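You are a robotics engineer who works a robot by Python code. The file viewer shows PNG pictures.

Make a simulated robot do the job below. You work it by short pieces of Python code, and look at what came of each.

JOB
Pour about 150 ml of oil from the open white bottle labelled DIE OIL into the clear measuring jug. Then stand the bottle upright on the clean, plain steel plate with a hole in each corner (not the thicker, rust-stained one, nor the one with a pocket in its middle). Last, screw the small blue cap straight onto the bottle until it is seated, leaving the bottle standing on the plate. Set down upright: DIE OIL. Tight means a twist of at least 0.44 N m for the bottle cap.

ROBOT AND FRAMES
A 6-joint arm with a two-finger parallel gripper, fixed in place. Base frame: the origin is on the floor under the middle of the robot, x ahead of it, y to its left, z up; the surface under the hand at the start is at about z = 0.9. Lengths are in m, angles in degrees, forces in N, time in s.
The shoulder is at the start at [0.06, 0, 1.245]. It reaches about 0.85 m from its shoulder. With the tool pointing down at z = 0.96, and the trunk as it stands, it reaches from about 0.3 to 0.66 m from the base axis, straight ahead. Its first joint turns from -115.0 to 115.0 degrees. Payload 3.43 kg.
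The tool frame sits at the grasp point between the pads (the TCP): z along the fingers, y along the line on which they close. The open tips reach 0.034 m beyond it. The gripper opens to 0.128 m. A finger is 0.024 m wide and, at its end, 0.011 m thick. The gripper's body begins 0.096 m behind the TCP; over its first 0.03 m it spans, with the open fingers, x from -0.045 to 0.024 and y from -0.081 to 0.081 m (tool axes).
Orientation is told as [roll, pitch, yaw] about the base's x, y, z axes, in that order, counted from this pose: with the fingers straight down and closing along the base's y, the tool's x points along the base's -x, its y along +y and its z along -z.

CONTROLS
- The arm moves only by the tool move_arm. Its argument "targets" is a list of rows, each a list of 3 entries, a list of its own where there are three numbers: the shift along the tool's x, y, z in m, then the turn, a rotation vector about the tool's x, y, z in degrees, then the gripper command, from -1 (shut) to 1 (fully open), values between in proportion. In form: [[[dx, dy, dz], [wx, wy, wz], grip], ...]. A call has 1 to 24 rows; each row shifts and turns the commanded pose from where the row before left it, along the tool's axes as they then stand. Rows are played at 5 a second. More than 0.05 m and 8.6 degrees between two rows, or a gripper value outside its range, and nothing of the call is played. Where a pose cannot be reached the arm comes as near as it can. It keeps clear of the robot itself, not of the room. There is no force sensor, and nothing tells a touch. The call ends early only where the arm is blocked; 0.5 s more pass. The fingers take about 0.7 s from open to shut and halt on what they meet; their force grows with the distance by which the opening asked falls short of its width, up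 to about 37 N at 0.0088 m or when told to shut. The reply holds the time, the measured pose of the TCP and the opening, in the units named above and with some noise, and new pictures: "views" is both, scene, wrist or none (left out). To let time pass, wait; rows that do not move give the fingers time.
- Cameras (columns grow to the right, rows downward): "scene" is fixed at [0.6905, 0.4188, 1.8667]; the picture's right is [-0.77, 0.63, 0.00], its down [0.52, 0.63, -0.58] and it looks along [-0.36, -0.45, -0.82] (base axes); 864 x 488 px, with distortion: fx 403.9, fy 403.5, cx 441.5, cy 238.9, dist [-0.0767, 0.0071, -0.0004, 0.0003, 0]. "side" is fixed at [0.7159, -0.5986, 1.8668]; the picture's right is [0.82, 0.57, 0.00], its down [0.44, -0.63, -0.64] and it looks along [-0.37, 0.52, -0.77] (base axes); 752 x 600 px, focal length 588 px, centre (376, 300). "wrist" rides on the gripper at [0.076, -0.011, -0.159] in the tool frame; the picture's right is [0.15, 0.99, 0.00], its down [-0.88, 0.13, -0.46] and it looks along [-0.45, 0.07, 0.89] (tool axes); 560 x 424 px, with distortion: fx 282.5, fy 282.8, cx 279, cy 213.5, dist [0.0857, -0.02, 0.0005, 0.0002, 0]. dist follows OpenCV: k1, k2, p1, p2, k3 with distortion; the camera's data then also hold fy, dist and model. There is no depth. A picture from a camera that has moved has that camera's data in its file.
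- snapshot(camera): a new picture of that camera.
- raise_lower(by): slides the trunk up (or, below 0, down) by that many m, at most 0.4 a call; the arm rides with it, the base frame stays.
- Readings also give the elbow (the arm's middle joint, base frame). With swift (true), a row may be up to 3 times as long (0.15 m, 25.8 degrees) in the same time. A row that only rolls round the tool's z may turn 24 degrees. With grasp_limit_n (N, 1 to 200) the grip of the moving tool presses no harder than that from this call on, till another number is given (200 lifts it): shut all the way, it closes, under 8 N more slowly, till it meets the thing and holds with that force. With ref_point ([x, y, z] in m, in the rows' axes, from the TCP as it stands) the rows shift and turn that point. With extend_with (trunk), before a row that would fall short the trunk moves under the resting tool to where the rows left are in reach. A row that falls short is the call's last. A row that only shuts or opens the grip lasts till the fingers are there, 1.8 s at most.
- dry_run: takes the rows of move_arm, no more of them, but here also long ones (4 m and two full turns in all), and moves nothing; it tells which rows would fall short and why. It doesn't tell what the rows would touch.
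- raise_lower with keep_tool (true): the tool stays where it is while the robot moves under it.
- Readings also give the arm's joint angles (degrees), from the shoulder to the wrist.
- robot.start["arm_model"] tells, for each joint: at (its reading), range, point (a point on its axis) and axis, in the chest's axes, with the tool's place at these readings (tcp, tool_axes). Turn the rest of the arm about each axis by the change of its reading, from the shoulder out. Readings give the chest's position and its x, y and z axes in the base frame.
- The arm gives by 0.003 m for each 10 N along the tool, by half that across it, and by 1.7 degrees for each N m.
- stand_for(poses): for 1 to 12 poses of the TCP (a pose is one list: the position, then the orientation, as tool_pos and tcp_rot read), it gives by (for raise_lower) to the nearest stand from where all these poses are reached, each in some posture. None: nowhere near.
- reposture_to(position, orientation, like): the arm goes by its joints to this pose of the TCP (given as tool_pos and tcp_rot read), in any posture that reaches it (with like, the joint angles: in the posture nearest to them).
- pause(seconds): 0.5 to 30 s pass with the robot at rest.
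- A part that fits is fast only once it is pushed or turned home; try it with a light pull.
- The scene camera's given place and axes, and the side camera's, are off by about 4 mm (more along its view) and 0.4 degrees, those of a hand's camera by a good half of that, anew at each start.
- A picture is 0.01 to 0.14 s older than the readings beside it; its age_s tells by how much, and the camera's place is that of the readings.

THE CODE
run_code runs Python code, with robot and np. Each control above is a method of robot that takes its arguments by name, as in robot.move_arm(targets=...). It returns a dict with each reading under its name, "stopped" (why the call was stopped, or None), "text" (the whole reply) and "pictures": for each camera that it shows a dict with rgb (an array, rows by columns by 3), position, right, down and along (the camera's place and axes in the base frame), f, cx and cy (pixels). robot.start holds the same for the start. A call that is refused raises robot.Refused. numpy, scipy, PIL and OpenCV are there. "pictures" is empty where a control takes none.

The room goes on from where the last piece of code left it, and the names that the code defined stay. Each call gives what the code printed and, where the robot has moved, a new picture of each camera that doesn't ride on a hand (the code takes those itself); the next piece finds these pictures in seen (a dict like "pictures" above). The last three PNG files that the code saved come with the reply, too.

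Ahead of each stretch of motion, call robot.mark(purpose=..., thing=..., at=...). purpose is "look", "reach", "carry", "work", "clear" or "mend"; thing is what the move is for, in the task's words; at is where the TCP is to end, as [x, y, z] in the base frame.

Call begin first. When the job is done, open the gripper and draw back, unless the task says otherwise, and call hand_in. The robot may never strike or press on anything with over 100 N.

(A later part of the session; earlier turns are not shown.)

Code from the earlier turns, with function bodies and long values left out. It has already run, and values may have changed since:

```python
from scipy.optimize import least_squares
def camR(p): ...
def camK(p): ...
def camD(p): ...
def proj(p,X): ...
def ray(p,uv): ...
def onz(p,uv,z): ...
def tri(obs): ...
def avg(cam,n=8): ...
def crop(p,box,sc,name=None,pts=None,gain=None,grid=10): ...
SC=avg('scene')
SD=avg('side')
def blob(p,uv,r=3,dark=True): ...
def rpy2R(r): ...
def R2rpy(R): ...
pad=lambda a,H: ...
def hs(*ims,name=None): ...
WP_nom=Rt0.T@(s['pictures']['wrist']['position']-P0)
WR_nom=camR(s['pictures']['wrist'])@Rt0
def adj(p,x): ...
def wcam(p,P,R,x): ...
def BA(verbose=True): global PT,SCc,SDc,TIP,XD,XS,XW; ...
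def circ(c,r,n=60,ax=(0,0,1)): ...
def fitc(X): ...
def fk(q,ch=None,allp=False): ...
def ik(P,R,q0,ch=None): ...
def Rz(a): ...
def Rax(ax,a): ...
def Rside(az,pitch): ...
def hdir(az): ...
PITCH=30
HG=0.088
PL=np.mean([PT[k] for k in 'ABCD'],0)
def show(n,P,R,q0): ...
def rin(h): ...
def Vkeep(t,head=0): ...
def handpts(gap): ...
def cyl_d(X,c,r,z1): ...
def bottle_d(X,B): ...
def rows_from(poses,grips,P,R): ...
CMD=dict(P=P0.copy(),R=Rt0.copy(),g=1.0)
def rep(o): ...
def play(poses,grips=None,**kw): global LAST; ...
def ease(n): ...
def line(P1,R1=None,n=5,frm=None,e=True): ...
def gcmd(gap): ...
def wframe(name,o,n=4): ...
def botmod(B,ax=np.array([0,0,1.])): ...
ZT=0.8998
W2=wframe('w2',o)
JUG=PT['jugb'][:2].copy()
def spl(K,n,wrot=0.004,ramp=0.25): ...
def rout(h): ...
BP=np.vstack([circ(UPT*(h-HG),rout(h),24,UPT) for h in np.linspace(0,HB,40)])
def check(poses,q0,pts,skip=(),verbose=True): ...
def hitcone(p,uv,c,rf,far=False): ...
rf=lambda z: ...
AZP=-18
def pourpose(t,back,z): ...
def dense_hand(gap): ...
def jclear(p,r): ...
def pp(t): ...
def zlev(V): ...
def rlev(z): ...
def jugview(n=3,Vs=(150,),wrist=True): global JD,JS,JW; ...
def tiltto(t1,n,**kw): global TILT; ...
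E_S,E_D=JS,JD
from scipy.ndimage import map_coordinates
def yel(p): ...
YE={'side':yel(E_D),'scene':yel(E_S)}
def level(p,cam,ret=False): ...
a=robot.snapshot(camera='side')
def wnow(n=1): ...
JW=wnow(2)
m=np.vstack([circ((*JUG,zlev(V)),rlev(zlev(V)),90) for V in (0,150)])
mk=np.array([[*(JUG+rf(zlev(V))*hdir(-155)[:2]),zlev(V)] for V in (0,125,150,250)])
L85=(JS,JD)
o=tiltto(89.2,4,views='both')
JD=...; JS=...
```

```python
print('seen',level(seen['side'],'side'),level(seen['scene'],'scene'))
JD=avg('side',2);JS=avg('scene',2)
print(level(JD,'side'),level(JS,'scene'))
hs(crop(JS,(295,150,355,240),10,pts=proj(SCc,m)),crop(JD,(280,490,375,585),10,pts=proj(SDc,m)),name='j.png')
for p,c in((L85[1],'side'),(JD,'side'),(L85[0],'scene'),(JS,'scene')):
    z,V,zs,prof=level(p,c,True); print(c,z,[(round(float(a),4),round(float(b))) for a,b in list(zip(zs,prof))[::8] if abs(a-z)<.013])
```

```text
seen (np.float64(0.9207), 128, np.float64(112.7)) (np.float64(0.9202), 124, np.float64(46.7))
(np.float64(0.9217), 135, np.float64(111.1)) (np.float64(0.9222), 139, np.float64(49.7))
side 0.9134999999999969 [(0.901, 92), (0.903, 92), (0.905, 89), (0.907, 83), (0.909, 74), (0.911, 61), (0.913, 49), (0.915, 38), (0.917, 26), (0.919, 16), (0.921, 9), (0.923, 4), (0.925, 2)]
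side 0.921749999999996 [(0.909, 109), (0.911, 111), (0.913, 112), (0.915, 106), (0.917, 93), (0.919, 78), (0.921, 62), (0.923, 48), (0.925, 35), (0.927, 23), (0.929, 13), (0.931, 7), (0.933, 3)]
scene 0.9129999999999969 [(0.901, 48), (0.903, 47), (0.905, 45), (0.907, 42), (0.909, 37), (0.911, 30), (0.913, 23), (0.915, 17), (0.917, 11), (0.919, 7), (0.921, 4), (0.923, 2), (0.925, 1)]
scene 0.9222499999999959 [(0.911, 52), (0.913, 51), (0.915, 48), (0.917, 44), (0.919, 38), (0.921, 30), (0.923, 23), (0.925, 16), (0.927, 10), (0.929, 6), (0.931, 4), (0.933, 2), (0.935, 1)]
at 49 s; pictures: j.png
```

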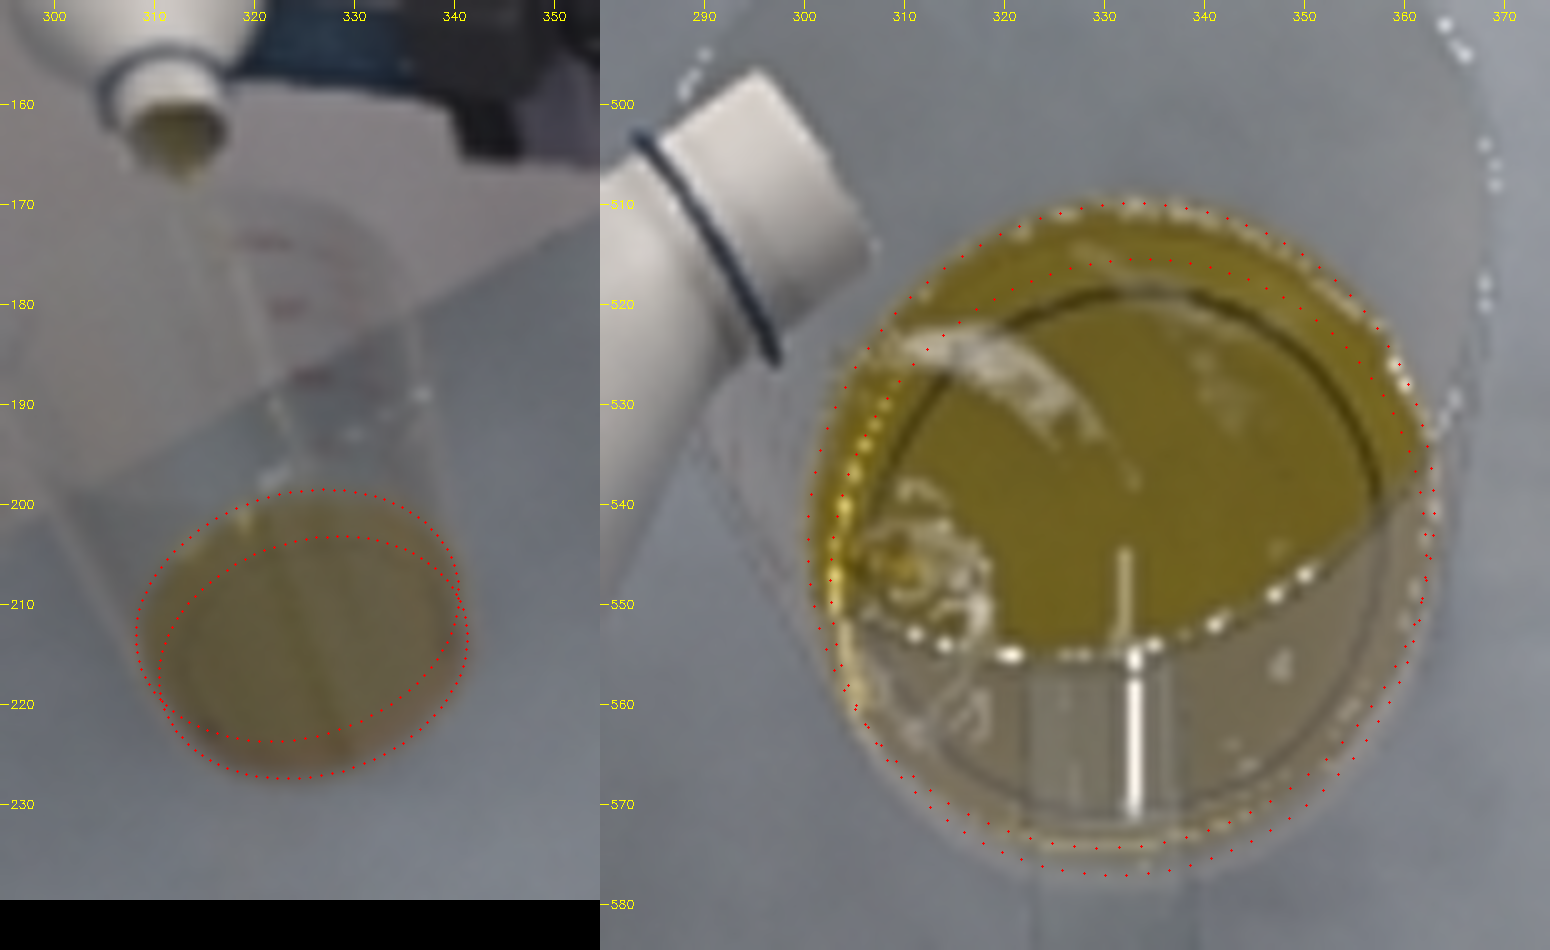

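```python
def bandprof(img,c,ctr,z,a,rs,w=5):
    out=0
    for aa in np.radians(a+np.linspace(-w,w,5)):
        uv=proj(c,np.c_[ctr[0]+rs*np.cos(aa),ctr[1]+rs*np.sin(aa),np.full(len(rs),z)]); out=out+map_coordinates(img,[uv[:,1],uv[:,0]],order=1)/5
    return out
# dark base ring centre in each fixed camera (empty jug)
CT={}
for nm,p,c in(('side',SD,SDc),('scene',SC,SCc)):
    G=p['rgb'].mean(2); rs=np.arange(.036,.0455,.0001); X=[]
    for a in range(0,360,10):
        pr=bandprof(G,c,JUG,ZT+.0005,a,rs); w=np.clip(np.percentile(pr,30)-pr,0,None); X.append(JUG+hdir(a)[:2]*(w@rs/w.sum()))
    X=np.array(X); o_=least_squares(lambda x:np.hypot(X[:,0]-x[0],X[:,1]-x[1])-x[2],[*JUG,.04],loss='soft_l1',f_scale=.0003); CT[nm]=o_.x[:2]; print(nm,'ring',o_.x.round(5),np.std(o_.fun))
def discfit(p,E,c,ctr,azs):
    D=(p['rgb'][...,0]*.5+p['rgb'][...,1]*.5-p['rgb'][...,2])-(E['rgb'][...,0]*.5+E['rgb'][...,1]*.5-E['rgb'][...,2])
    rs=np.arange(.041,.060,.0001); uv=[]
    for a in azs:
        pr=bandprof(D,c,ctr,.92,a,rs); hi=pr[:25].max(); lo=np.median(pr[-15:]); k=np.where(pr>(hi+lo)/2)[0][-1]
        uv.append(proj(c,[*(ctr+rs[k]*hdir(a)[:2]),.92])[0])
    def res(x):
        X=onz(c,uv,x[0]); return np.hypot(X[:,0]-ctr[0],X[:,1]-ctr[1])-x[1]
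    o_=least_squares(res,[.92,.048],loss='soft_l1',f_scale=.0003,x_scale=.001); return o_.x.round(5),(o_.fun*1000).round(1)
JD=avg('side',3);JS=avg('scene',3)
print(level(JD,'side'),level(JS,'scene'))
for p in(L85[1],JD): print(discfit(p,E_D,SDc,CT['side'],range(55,236,10)))
hs(crop(L85[0],(300,190,350,235),16,gain=3),crop(JS,(300,190,350,235),16,gain=3),name='j.png')
for p in(E_D,L85[1],JD): print(np.median(p['rgb'][535:550,338:350].reshape(-1,3),0),np.median(p['rgb'][480:490,380:390].reshape(-1,3),0))
```

```text
side ring [ 0.4876 -0.392   0.0403] 7.39632293194049e-05
scene ring [ 0.4877 -0.3922  0.04  ] 0.0009006476742858991
(np.float64(0.9222), 139, np.float64(109.7)) (np.float64(0.923), 145, np.float64(47.8))
(array([0.9124, 0.0479]), array([-0.3, -0.2, -0.2, -0.1, -0.1, -0.2, -0.1, -0.2, -0.1, -0. ,  0.3,  0.2,  0.2,  0.4,  0.3,  0.1,  0. ,  0.1,  0.1]))
(array([0.9238, 0.048 ]), array([-0.6, -1. , -0.4,  0.1, -0.2, -0.2, -0.3,  0. , -0. , -0.1,  0.2,  0.4,  0.2,  0.3,  0.2,  0.1, -0. ,  0.3,  0.2]))
[122.     125.3333 131.    ] [149.6667 153.5    160.8333]
[115.  108.5  50.5] [150.   153.75 161.  ]
[110.6667  95.3333  32.    ] [149.5    153.1667 160.1667]
at 54 s; pictures: j.png
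```

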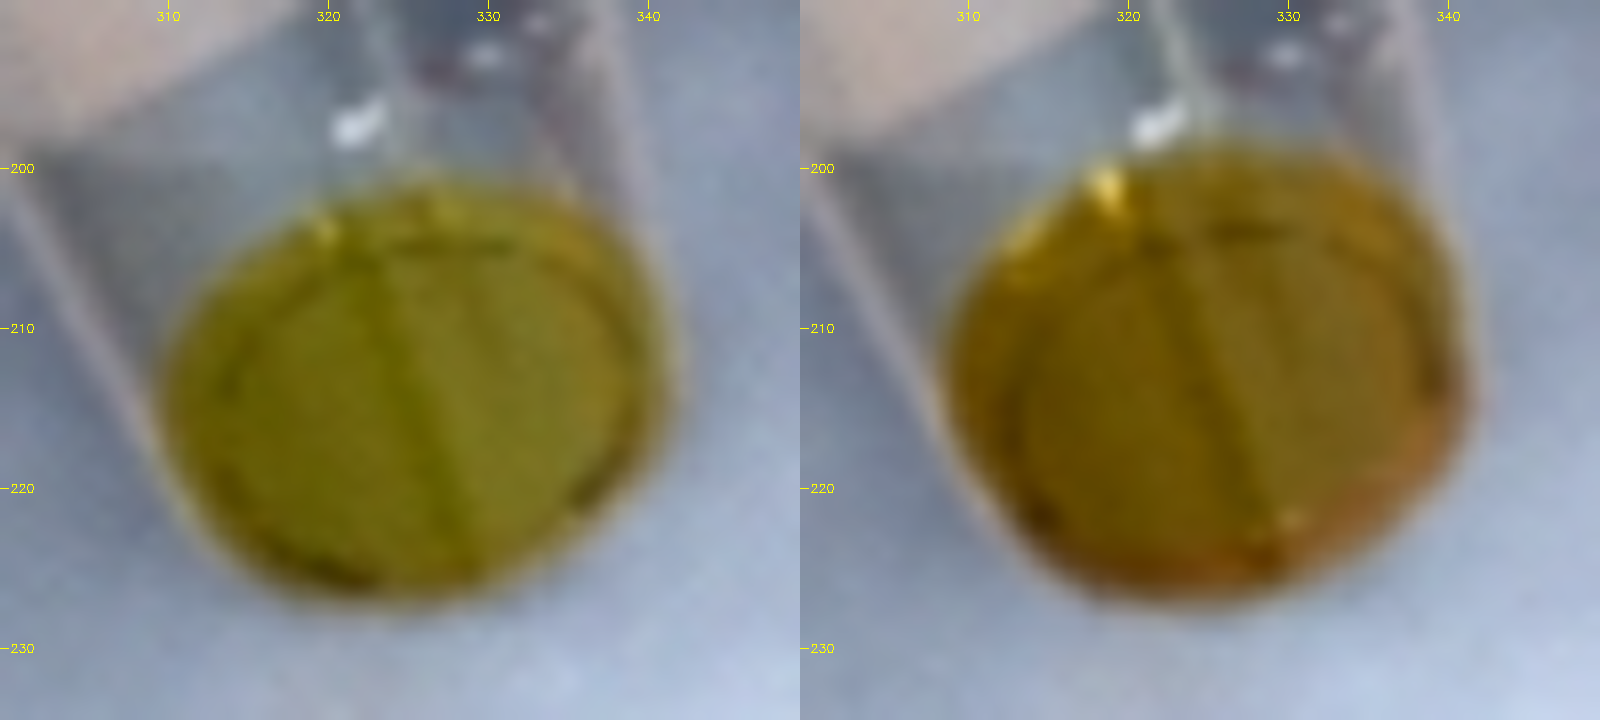

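```python
o=play([pp(89.7),pp(90.0)]+[pp(90.0)]*12+[pp(t) for t in(89,86,82,77,72,68,65,63.5)],-1); TILT=63.5
JW=wnow(3)
mk=np.array([[*(JUG+rf(zlev(V))*hdir(-155)[:2]),zlev(V)] for V in (0,125,150,250)]); print(proj(JW,mk))
crop(JW,(400,200,560,400),6,'w.png',gain=1.8)
JD=avg('side',3);JS=avg('scene',3)
print(level(JD,'side'),level(JS,'scene'),discfit(JD,E_D,SDc,CT['side'],range(55,236,10))[0])
hs(crop(JS,(295,150,355,240),10,pts=proj(SCc,m)),crop(JD,(280,490,375,585),10,pts=proj(SDc,m)),name='j.png')
```

```text
t 62.2 stop None pos [ 0.4401 -0.5061  1.076 ] err mm [ 1.3 -0.1  0.7] rot err [-0.09 -0.03 -0.11] gap 0.0709 q [58.1, 51.2, 0.0, 108.6, -14.7, -57.5, -61.4] chest [0.0, -0.0007, 1.2447]
[[628.6873 261.7495]
 [601.5473 270.6239]
 [596.3324 272.3183]
 [575.2782 279.1345]]
(np.float64(0.9262), 170, np.float64(52.6)) (np.float64(0.9235), 149, np.float64(30.0)) [0.9248 0.0475]
at 62 s; pictures: scene, side, w.png, j.png
```

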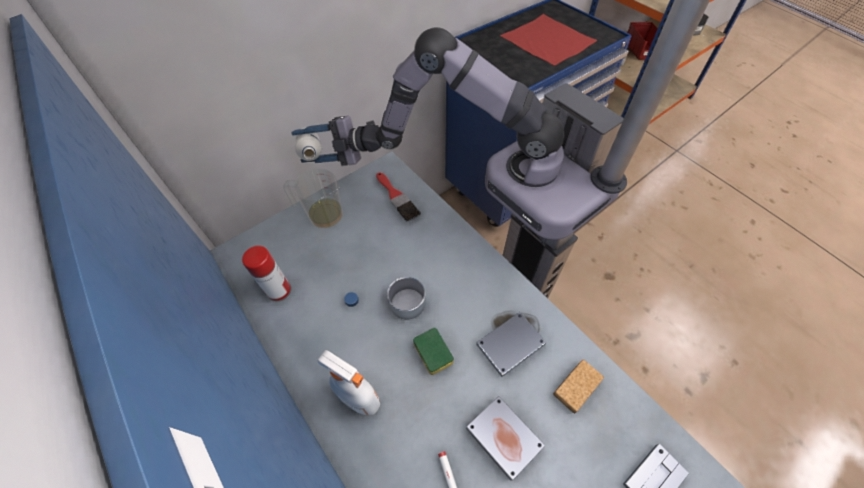

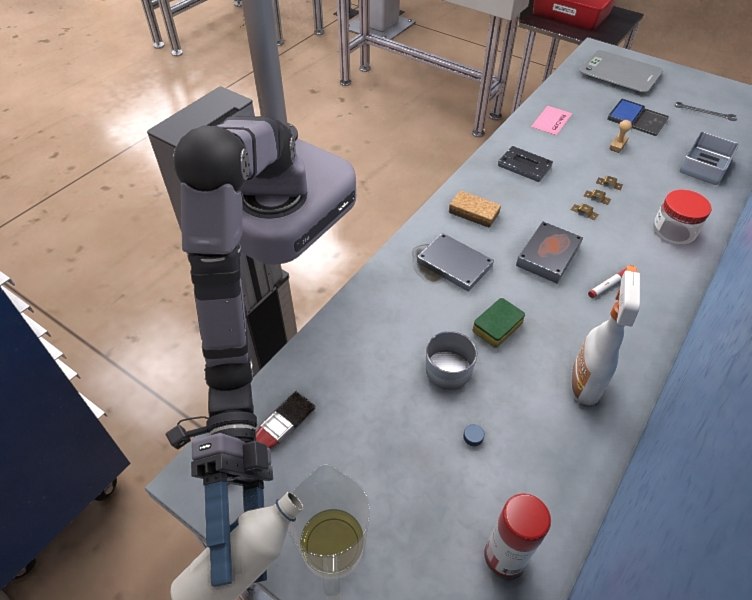

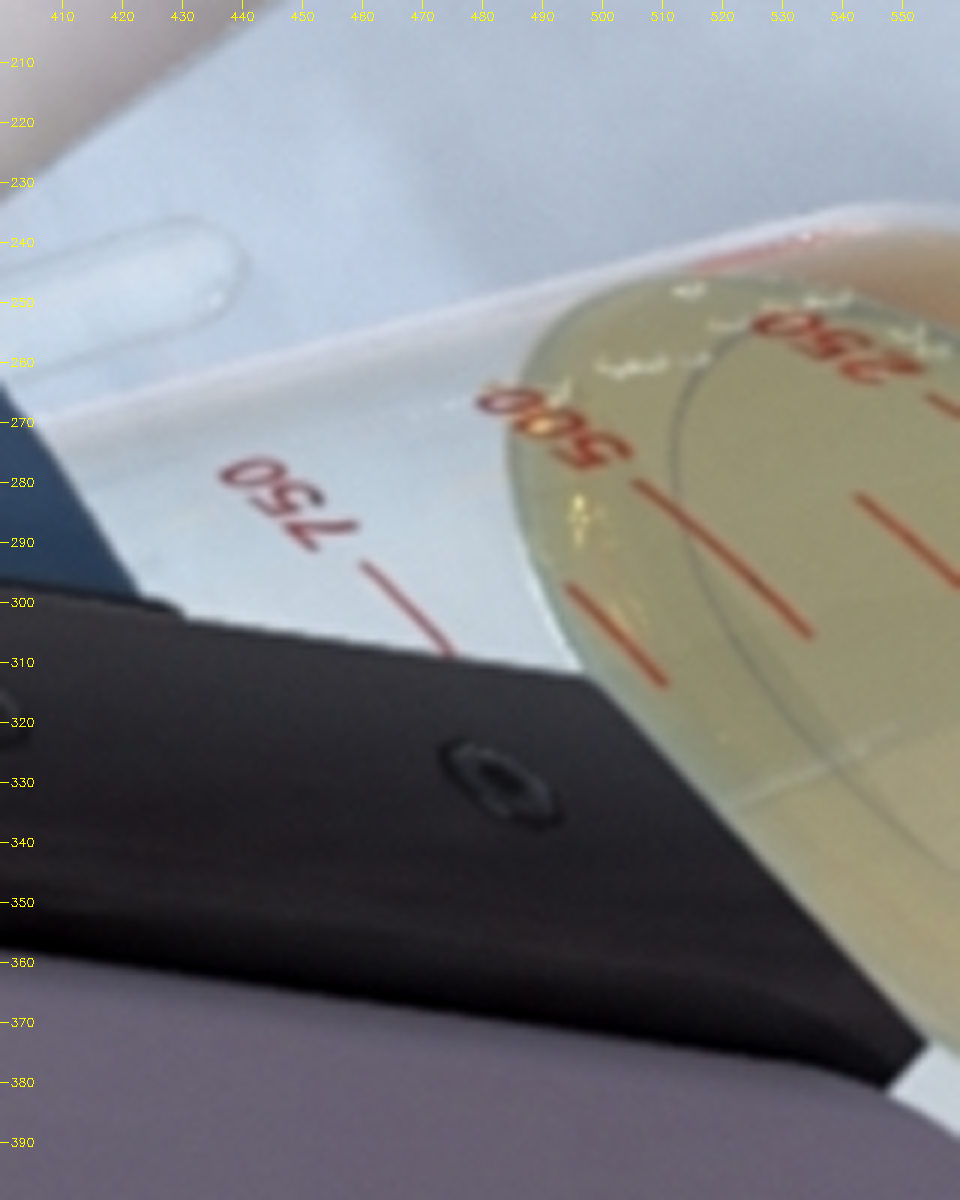

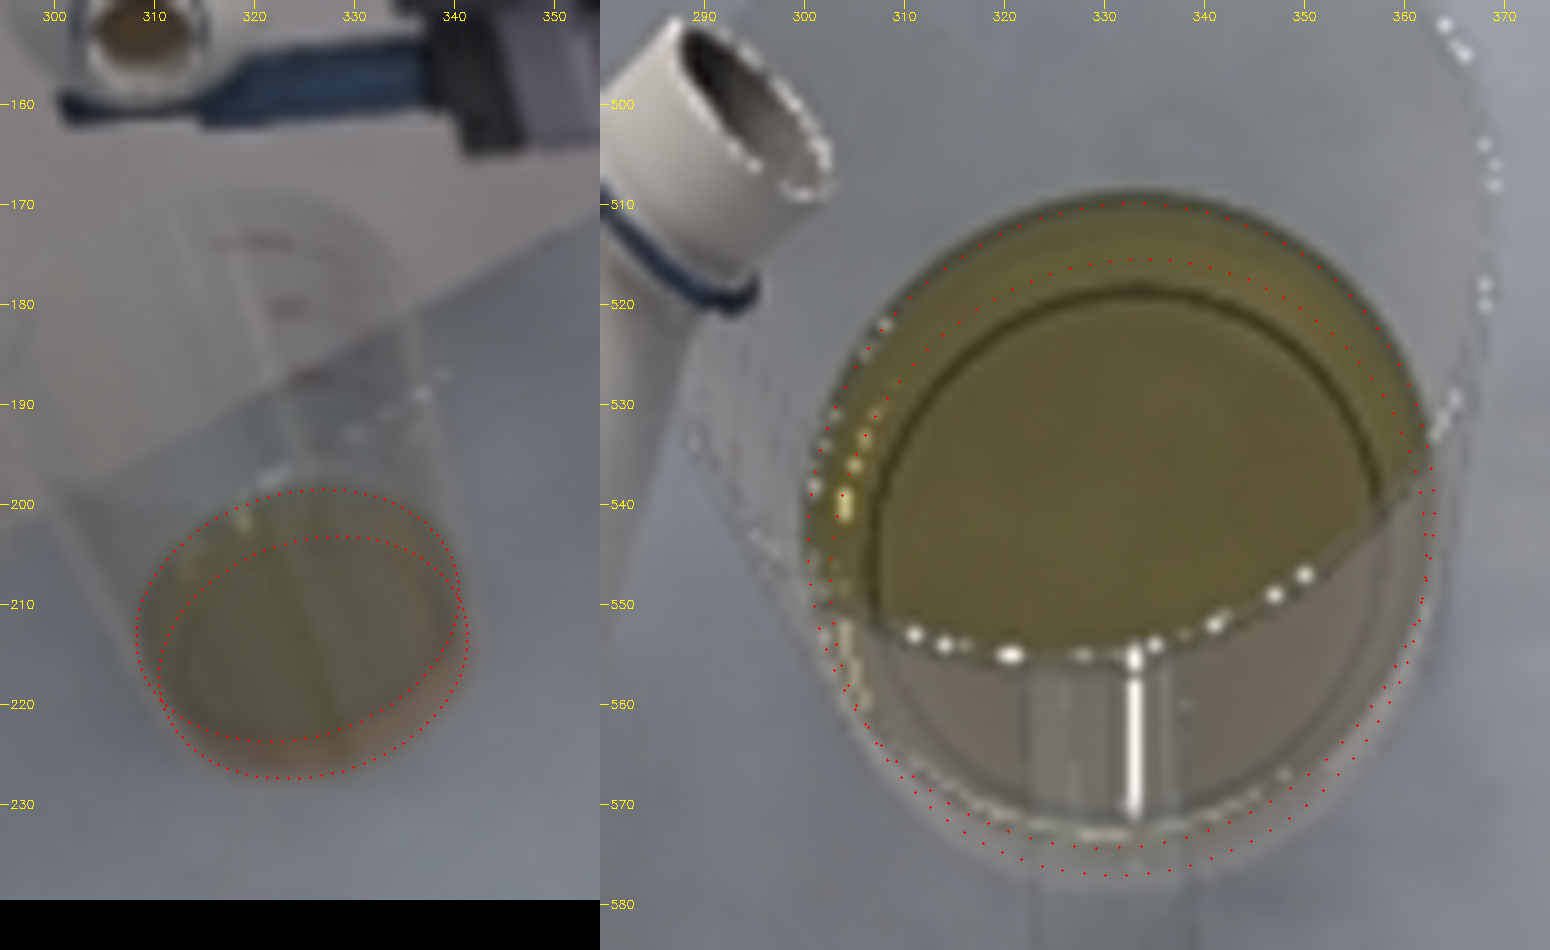

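```python
for v,uv in {375:(548,287),500:(520,292),625:(502.5,305)}.items(): print(v,hitcone(JW,uv,JUG,rf))
r2=[(512.2,279),(514.5,266),(520,257.5),(515,297),(522,311),(533,325),(545,336),(555,343)]
print('ring',fitc(onz(JW,r2,ZT+.0005)))
edge=[(515,245.3),(503,246.7),(494,252),(487.5,261),(484.2,272),(485,285),(489,298),(494,308),(530,246.3),(545,250),(558,256)]
for z in(.918,.920,.922,.924,.926,.928):
    X=onz(JW,edge,z); print(z,(np.hypot(*(X[:,:2]-JUG).T)*1000).round(1),round(rlev(z)*1000,1))
m3=np.vstack([circ((*JUG,zlev(V)),rlev(zlev(V)),120) for V in (125,150,175)])
crop(JW,(470,225,560,345),10,'w.png',gain=2,pts=proj(JW,m3))
```

```text
375 [ 0.442  -0.4147  0.953 ]
500 [ 0.4419 -0.4168  0.9681]
625 [ 0.4396 -0.4142  0.982 ]
ring (array([ 0.5055, -0.3871,  0.0404]), np.float64(0.0015073126234218734))
0.918 [45.8 48.5 50.8 53.4 56.9 59.7 61.7 62.4 43.7 42.3 40.6] 48.1
0.92 [45.9 48.1 49.7 51.7 54.5 56.9 58.6 59.1 44.5 43.5 42.2] 48.3
0.922 [46.2 47.7 48.7 50.  52.2 54.2 55.5 56.  45.3 44.8 43.8] 48.4
0.924 [46.6 47.5 47.9 48.5 50.  51.5 52.5 52.8 46.3 46.2 45.4] 48.6
0.926 [47.1 47.5 47.2 47.  47.9 48.8 49.5 49.6 47.4 47.7 47.2] 48.7
0.928 [47.8 47.6 46.7 45.8 45.9 46.2 46.5 46.4 48.5 49.2 48.9] 48.9
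at 62 s; pictures: w.png
```

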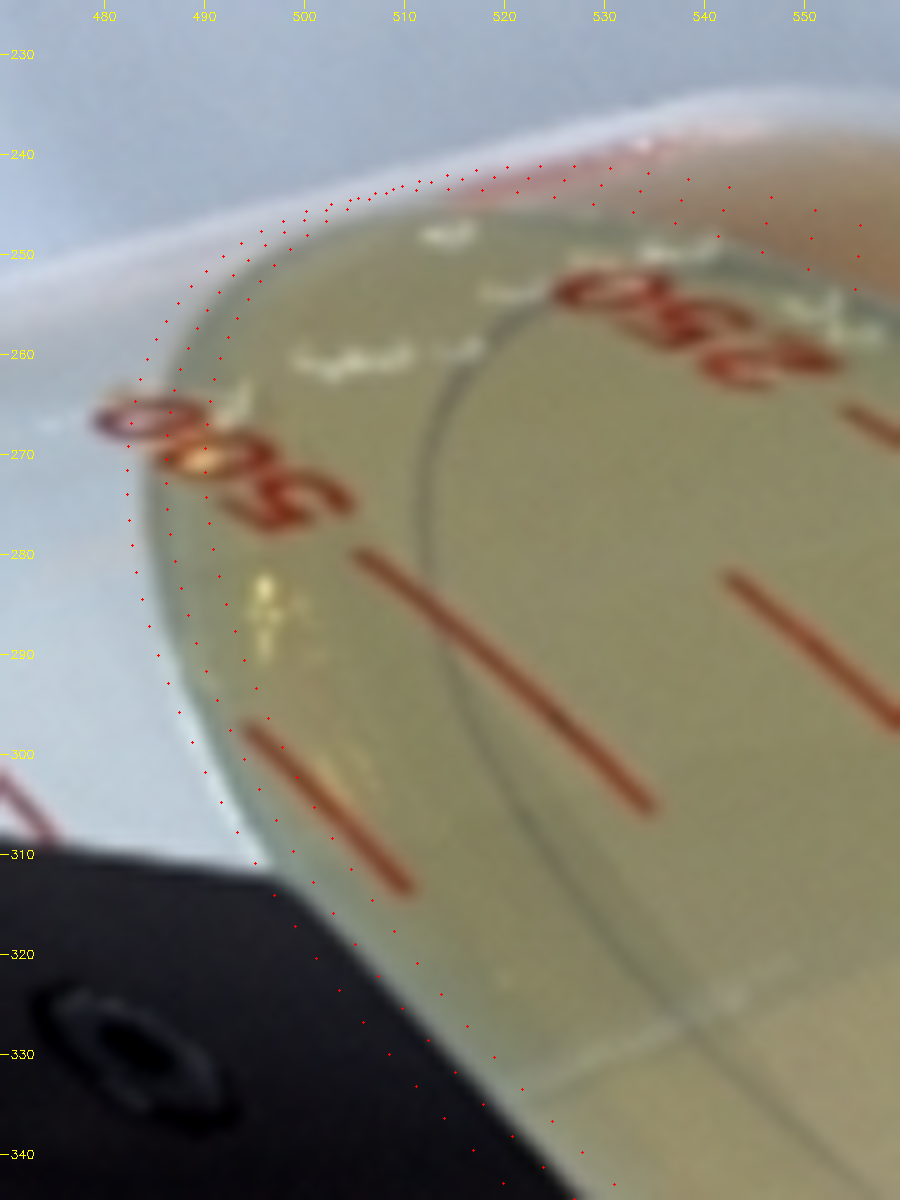

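```python
def bpose(x): # x,y,z,az,tilt
    side=np.cross([0,0,1],hdir(x[3])); return np.array(x[:3]),Rax(np.cross([0,0,1],side),x[4])@Rside(x[3],PITCH)
K=[[*CMD['P'],AZP,63.5],[.428,-.503,1.072,-18,45],[.40,-.50,1.06,-17.5,22],[.372,-.485,1.045,-17,5],[.358,-.465,1.038,-16.5,0]]
Kd=np.array(K); X=spl(K,13,wrot=.004,ramp=.25); X[:,4]=X[:,4].clip(0)
back=[bpose(x) for x in X]
Q=check(back,LAST['joint angles'],np.vstack([handpts(.071),BP]),skip=('jug','spout'))
cl=np.array([jclear(*p) for p in back]); print(cl.min(0),X[:,4].round())
assert cl.min()>.012
robot.mark(purpose='carry',thing='DIE OIL bottle to the plain steel plate',at=list(map(float,PL+[0,0,HG])))
o=play(back,-1)
W4=wframe('w4',o,6)
m3=np.vstack([circ((*JUG,zlev(V)),rlev(zlev(V)),120) for V in (150,)])
crop(W4,(300,20,500,180),8,'j.png',gain=2,pts=proj(W4,m3))
hs(crop(W2,(200,20,380,300),4),crop(W4,(200,20,380,300),4),name='w.png')
```

```text
{'handle': np.float64(0.047), 'brush': np.float64(0.038), 'table': np.float64(0.05)} max step [0.016 6.6  ] max dq [ 2.2  1.4  0.   1.6  8.4  3.5 11.1]
qmin [ 58.  46.   0. 102. -79. -56. -59.] qmax [ 77.  51.   0. 109. -16. -42.  31.] end [ 77.  48.   0. 105. -79. -50.  31.]
[0.0182 0.0153] [62. 58. 52. 45. 39. 32. 26. 20. 14.  8.  3.  1.  0.]
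t 65.3 stop None pos [ 0.357  -0.4655  1.0389] err mm [-1.  -0.5  0.9] rot err [-0.08 -0.08  0.21] gap 0.0709 q [77.7, 47.8, 0.0, 105.0, -79.4, -50.8, 31.1] chest [-0.0001, -0.0009, 1.2447]
cam-derived [ 0.3566 -0.4656  1.0397] read [0.357, -0.4655, 1.0389] fk [ 0.357  -0.4658  1.04  ] cmd [ 0.358 -0.465  1.038] rot cam-vs-cmd [ 0.0749 -0.1012  0.3662]
at 65 s; pictures: scene, side, j.png, w.png
```

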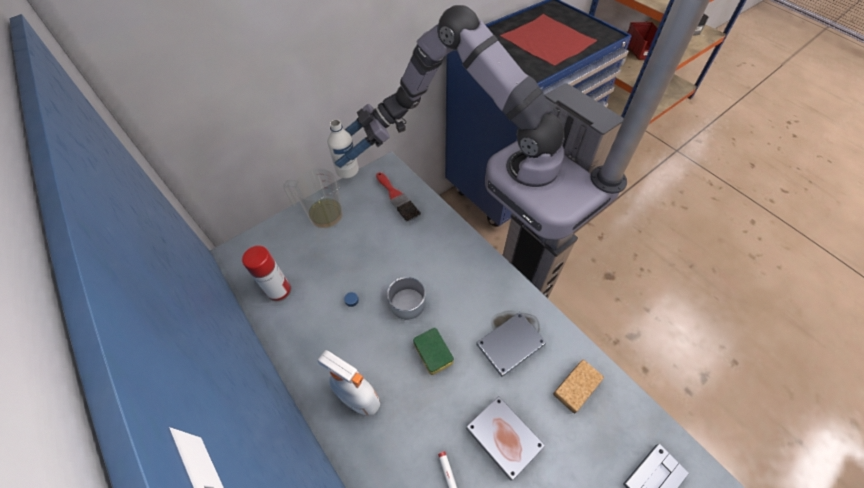

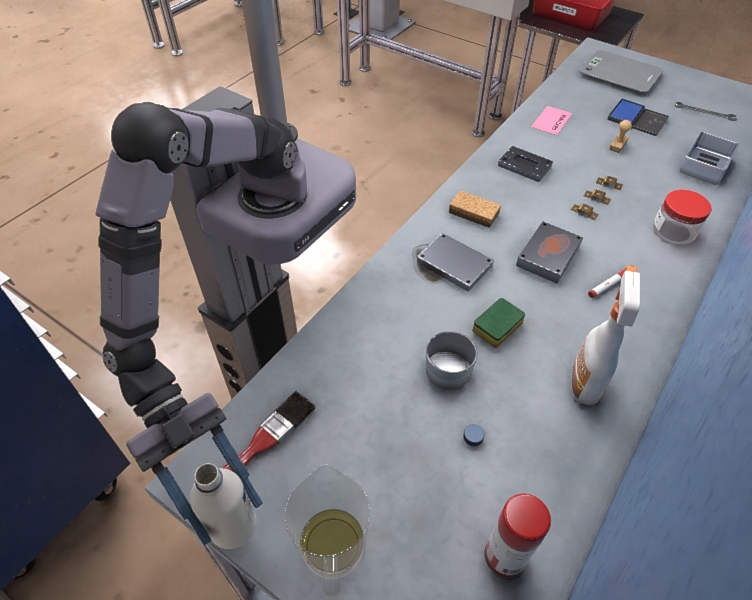

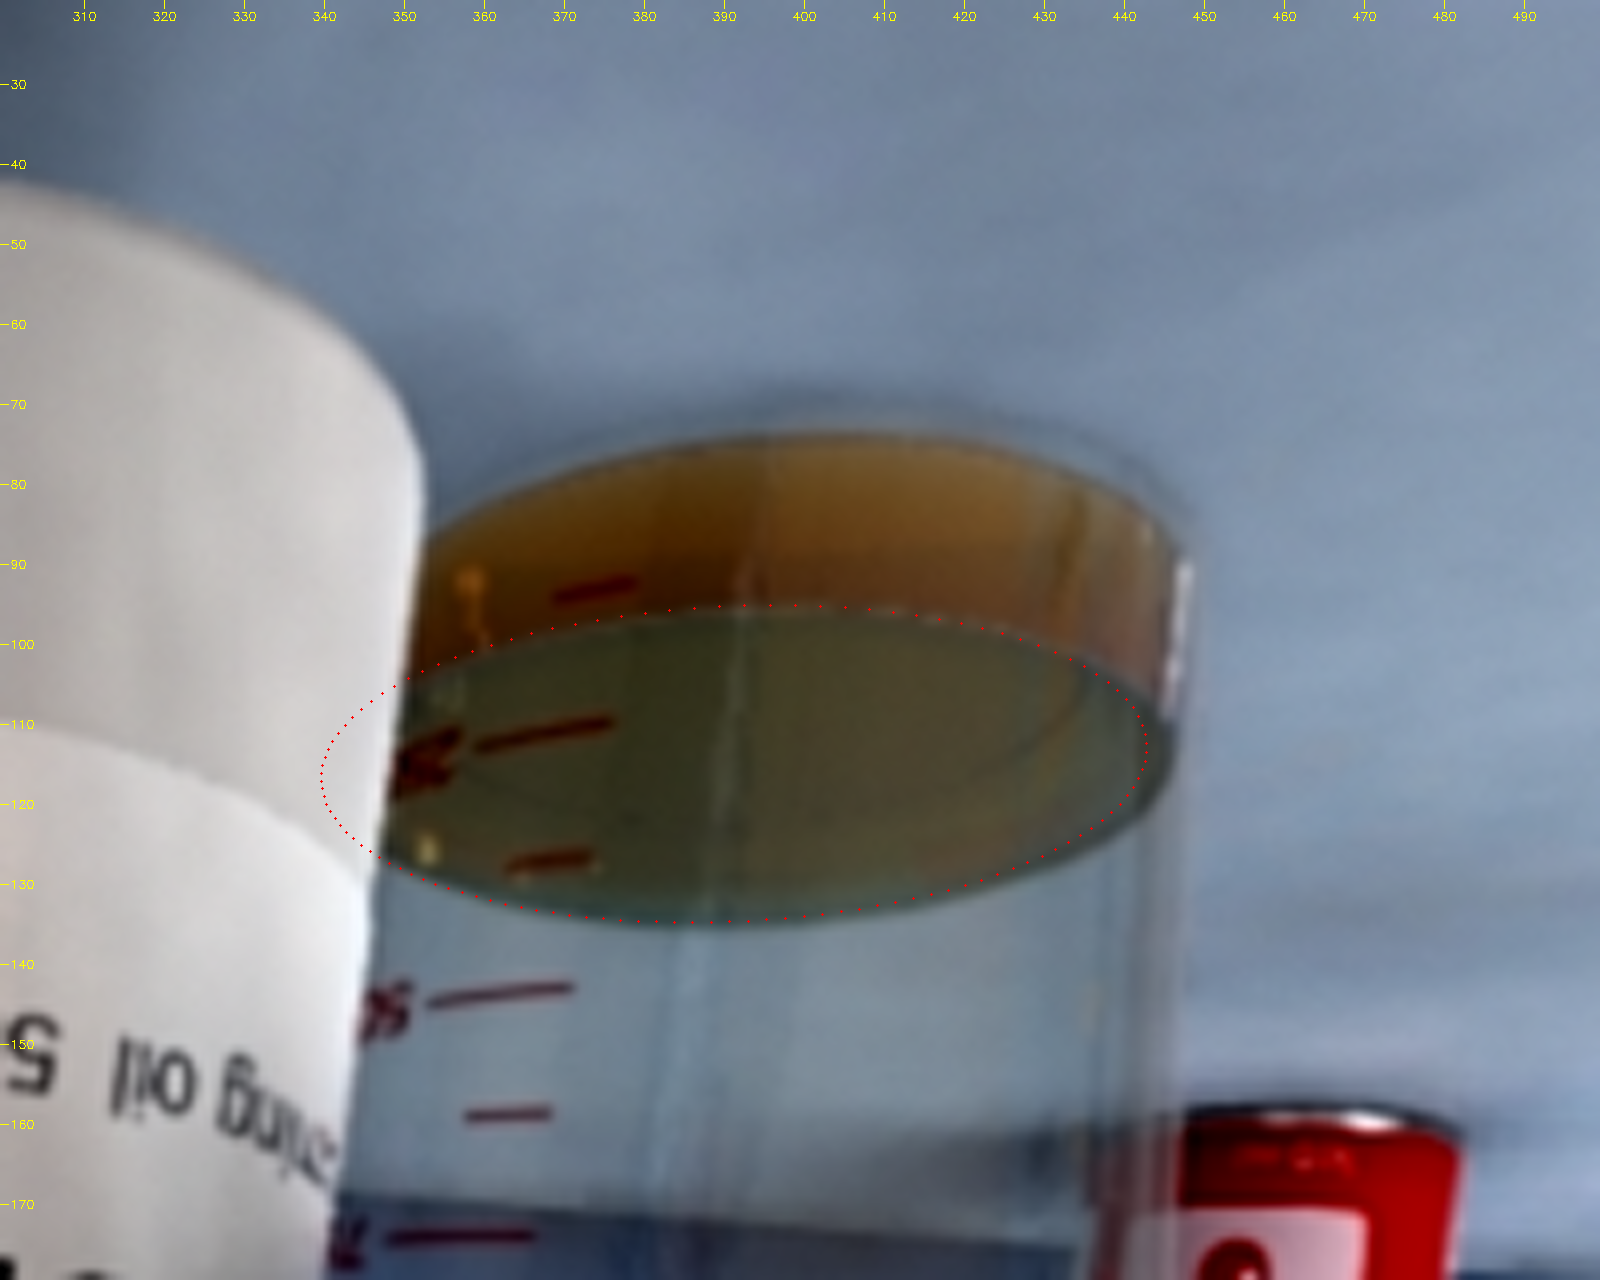

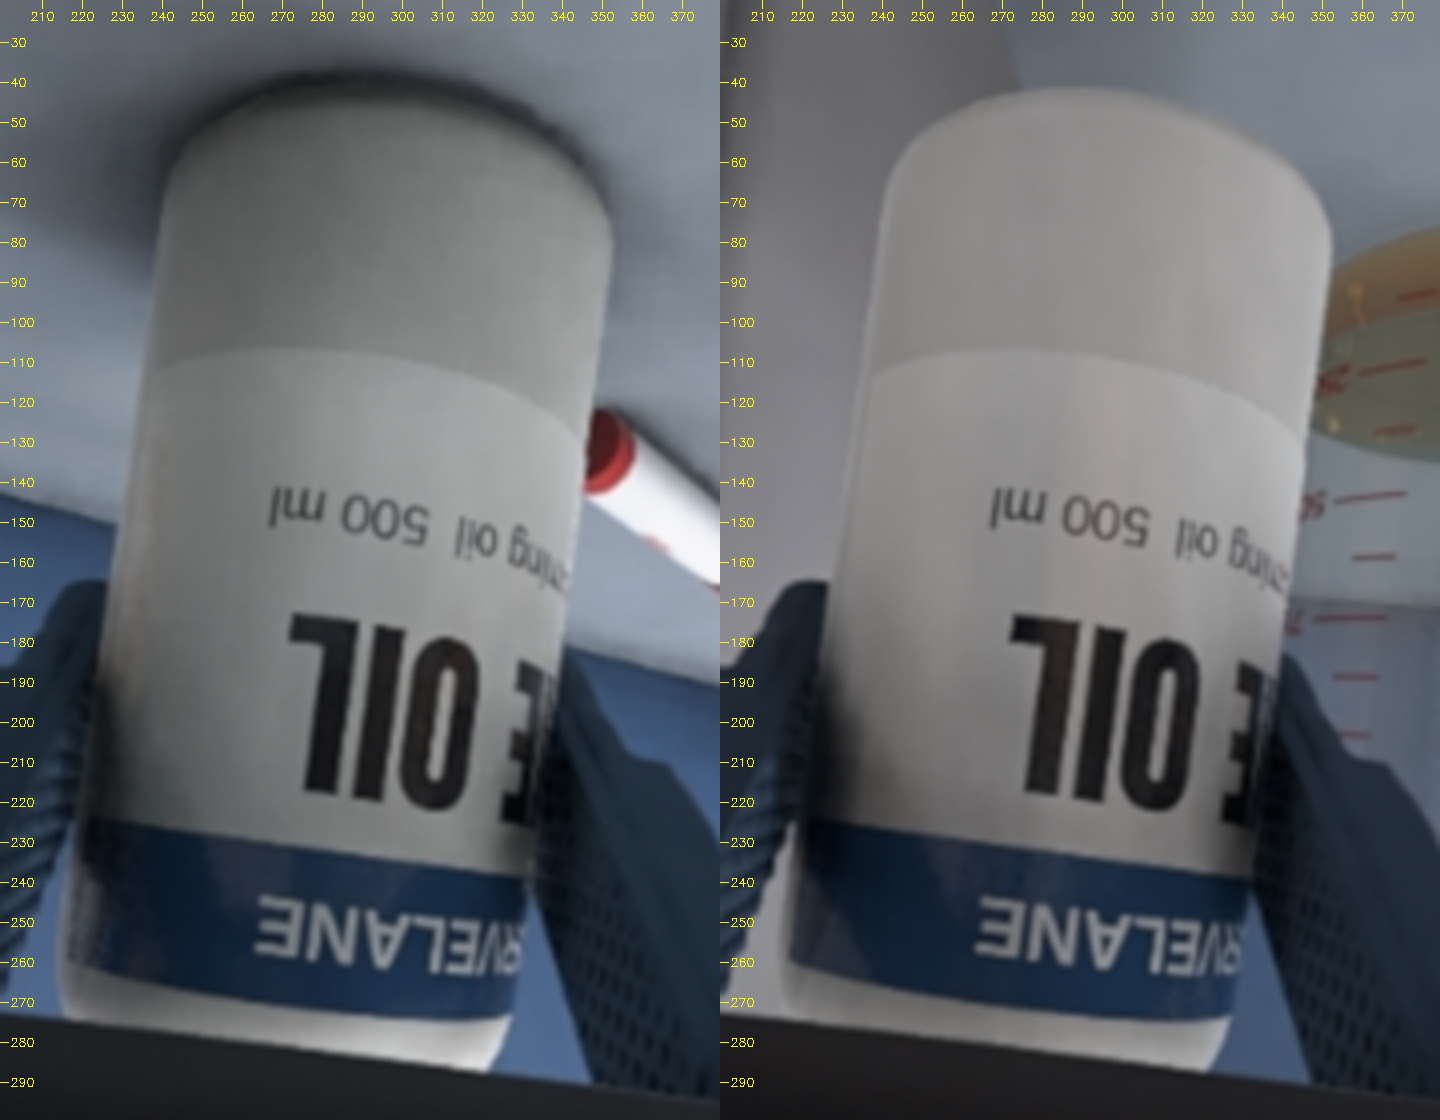

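```python
PL=np.mean([PT[k] for k in 'ABCD'],0); print(PL)
AZL=85; Pl=PL+[0,0,HG-0.0005]
K=[[*CMD['P'],-16.5],[.343,-.40,1.048,-14],[.365,-.31,1.06,-10],[.465,-.185,1.075,-3],[.525,-.01,1.082,15],[.495,.14,1.075,42],[.41,.23,1.058,68],[.352,.25,1.04,82],[Pl[0]+.001,Pl[1],Pl[2]+.012,AZL]]
X=spl(K,28,ramp=.17); c2=[(x[:3],Rside(x[3],PITCH)) for x in X]
Rl=Rside(AZL,PITCH)
c2+=[(Pl+[0.0003,0,.007],Rl),(Pl+[0,0,.003],Rl),(Pl+[0,0,.001],Rl),(Pl,Rl)]
Q=check(c2,LAST['joint angles'],np.vstack([handpts(.071),BP]))
for (p,r),q in list(zip(c2,Q))[::2]: print(p.round(3),q.round(),fk(q,allp=True)[2][5].round(2))
print(robot.dry_run(targets=rows_from(c2[1::2],[-1]*16,CMD['P'],CMD['R']))['text'])
```

```text
[0.3372 0.2519 0.9198]
{'tin': np.float64(0.033), 'jug': np.float64(0.029), 'spout': np.float64(0.026), 'sponge': np.float64(0.042), 'plate': np.float64(-0.002), 'brush': np.float64(0.034), 'cap': np.float64(0.078), 'table': np.float64(0.019)} max step [0.041 6.871] max dq [7.8 3.4 0.  6.9 6.5 1.3 4.2]
qmin [ -8.  26.   0. 107. -79. -60.  -1.] qmax [ 78.  47.   0. 142. -34. -49.  30.] end [ -8.  43.   0. 137. -77. -60.  -1.]
[ 0.355 -0.456  1.039] [ 78.  47.   0. 107. -79. -51.  30.] [ 0.15 -0.4   1.16]
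[ 0.345 -0.414  1.046] [ 78.  42.   0. 117. -77. -53.  24.] [ 0.13 -0.36  1.17]
[ 0.351 -0.341  1.056] [ 75.  35.   0. 131. -72. -55.  15.] [ 0.14 -0.3   1.18]
[ 0.391 -0.272  1.065] [ 64.  30.   0. 140. -61. -55.  10.] [ 0.18 -0.24  1.19]
[ 0.444 -0.211  1.073] [ 49.  28.   0. 142. -49. -53.   8.] [ 0.23 -0.19  1.2 ]
[ 0.489 -0.146  1.078] [ 35.  27.   0. 142. -39. -51.   8.] [ 0.27 -0.15  1.2 ]
[ 0.515 -0.074  1.081] [ 23.  26.   0. 142. -34. -50.   8.] [ 0.3  -0.1   1.21]
[ 0.525 -0.001  1.082] [ 13.  26.   0. 141. -35. -49.   8.] [ 0.32 -0.06  1.21]
[0.52  0.067 1.081] [  7.  27.   0. 140. -40. -49.  10.] [ 0.33 -0.03  1.21]
[0.5   0.129 1.076] [  2.  28.   0. 139. -48. -51.  11.] [ 0.33 -0.01  1.2 ]
[0.467 0.184 1.067] [ -3.  30.   0. 138. -56. -53.  11.] [0.33 0.01 1.19]
[0.42  0.224 1.059] [ -6.  32.   0. 139. -65. -56.  10.] [0.33 0.03 1.18]
[0.369 0.246 1.052] [ -7.  33.   0. 139. -75. -58.   8.] [0.32 0.03 1.18]
[0.342 0.251 1.027] [ -8.  39.   0. 138. -78. -59.   3.] [0.32 0.04 1.15]
[0.338 0.252 1.014] [ -8.  42.   0. 138. -77. -60.   0.] [0.32 0.04 1.14]
[0.337 0.252 1.008] [ -8.  43.   0. 137. -77. -60.  -1.] [0.32 0.04 1.13]
every row is in reach
at 65 s; pictures: scene, side
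```

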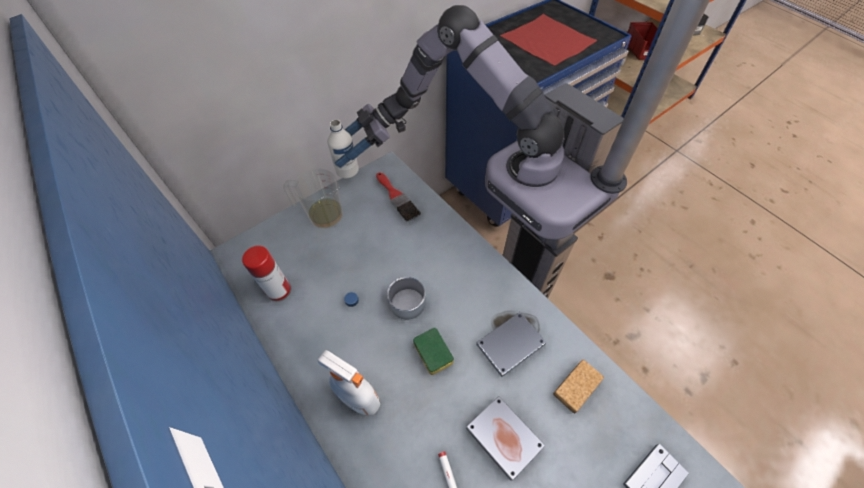

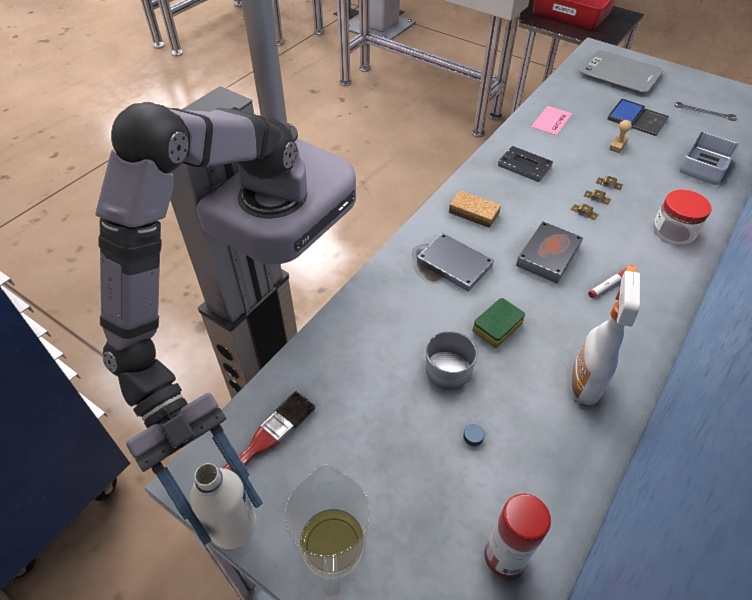

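```python
X=spl(K,24,ramp=.165); c2=[(x[:3],Rside(x[3],PITCH)) for x in X]
Q=check(c2,LAST['joint angles'],np.vstack([handpts(.071),BP]))
o=play(c2,-1)
o=play([(Pl+[0.0003,0,.007],Rl),(Pl+[0,0,.003],Rl),(Pl+[0,0,.001],Rl),(Pl-[0,0,.0003],Rl)],-1)
W5=wframe('w5',o,6)
B1=PL.copy()
crop(W5,(100,0,500,300),4,'w.png',pts=proj(W5,np.vstack([botmod(B1)]+[PT[k] for k in 'ABCD'])),grid=20)
a=avg('scene',4);b=avg('side',4)
hs(crop(a,(470,280,570,385),8,pts=proj(SCc,botmod(B1))),crop(b,(400,180,510,300),7,pts=proj(SDc,botmod(B1))),name='b.png')
```

```text
{'tin': np.float64(0.034), 'jug': np.float64(0.029), 'spout': np.float64(0.026), 'sponge': np.float64(0.042), 'plate': np.float64(0.01), 'brush': np.float64(0.034), 'cap': np.float64(0.078), 'table': np.float64(0.031)} max step [0.047 7.985] max dq [9.  4.2 0.  8.6 7.5 1.5 5.2]
qmin [ -8.  26.   0. 108. -78. -60.   1.] qmax [ 78.  47.   0. 142. -34. -49.  29.] end [ -8.  41.   0. 138. -78. -60.   1.]
t 70.5 stop None pos [0.3388 0.2513 1.02  ] err mm [ 0.6 -0.6  0.7] rot err [ 0.1  -0.01 -0.  ] gap 0.0709 q [-7.6, 40.6, 0.0, 138.2, -78.1, -59.9, 1.4] chest [0.0, -0.0004, 1.2447]
t 71.6 stop None pos [0.3369 0.2515 1.0077] err mm [-0.3 -0.4  0.7] rot err [ 0.19 -0.12 -0.07] gap 0.0709 q [-7.7, 43.4, 0.0, 137.5, -76.6, -60.4, -1.1] chest [-0.0001, -0.0004, 1.2448]
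cam-derived [0.3364 0.2524 1.0086] read [0.3369, 0.2515, 1.0077] fk [0.337  0.2513 1.0083] cmd [0.3372 0.2519 1.007 ] rot cam-vs-cmd [ 0.1536  0.0409 -0.0086]
at 72 s; pictures: scene, side, w.png, b.png
```

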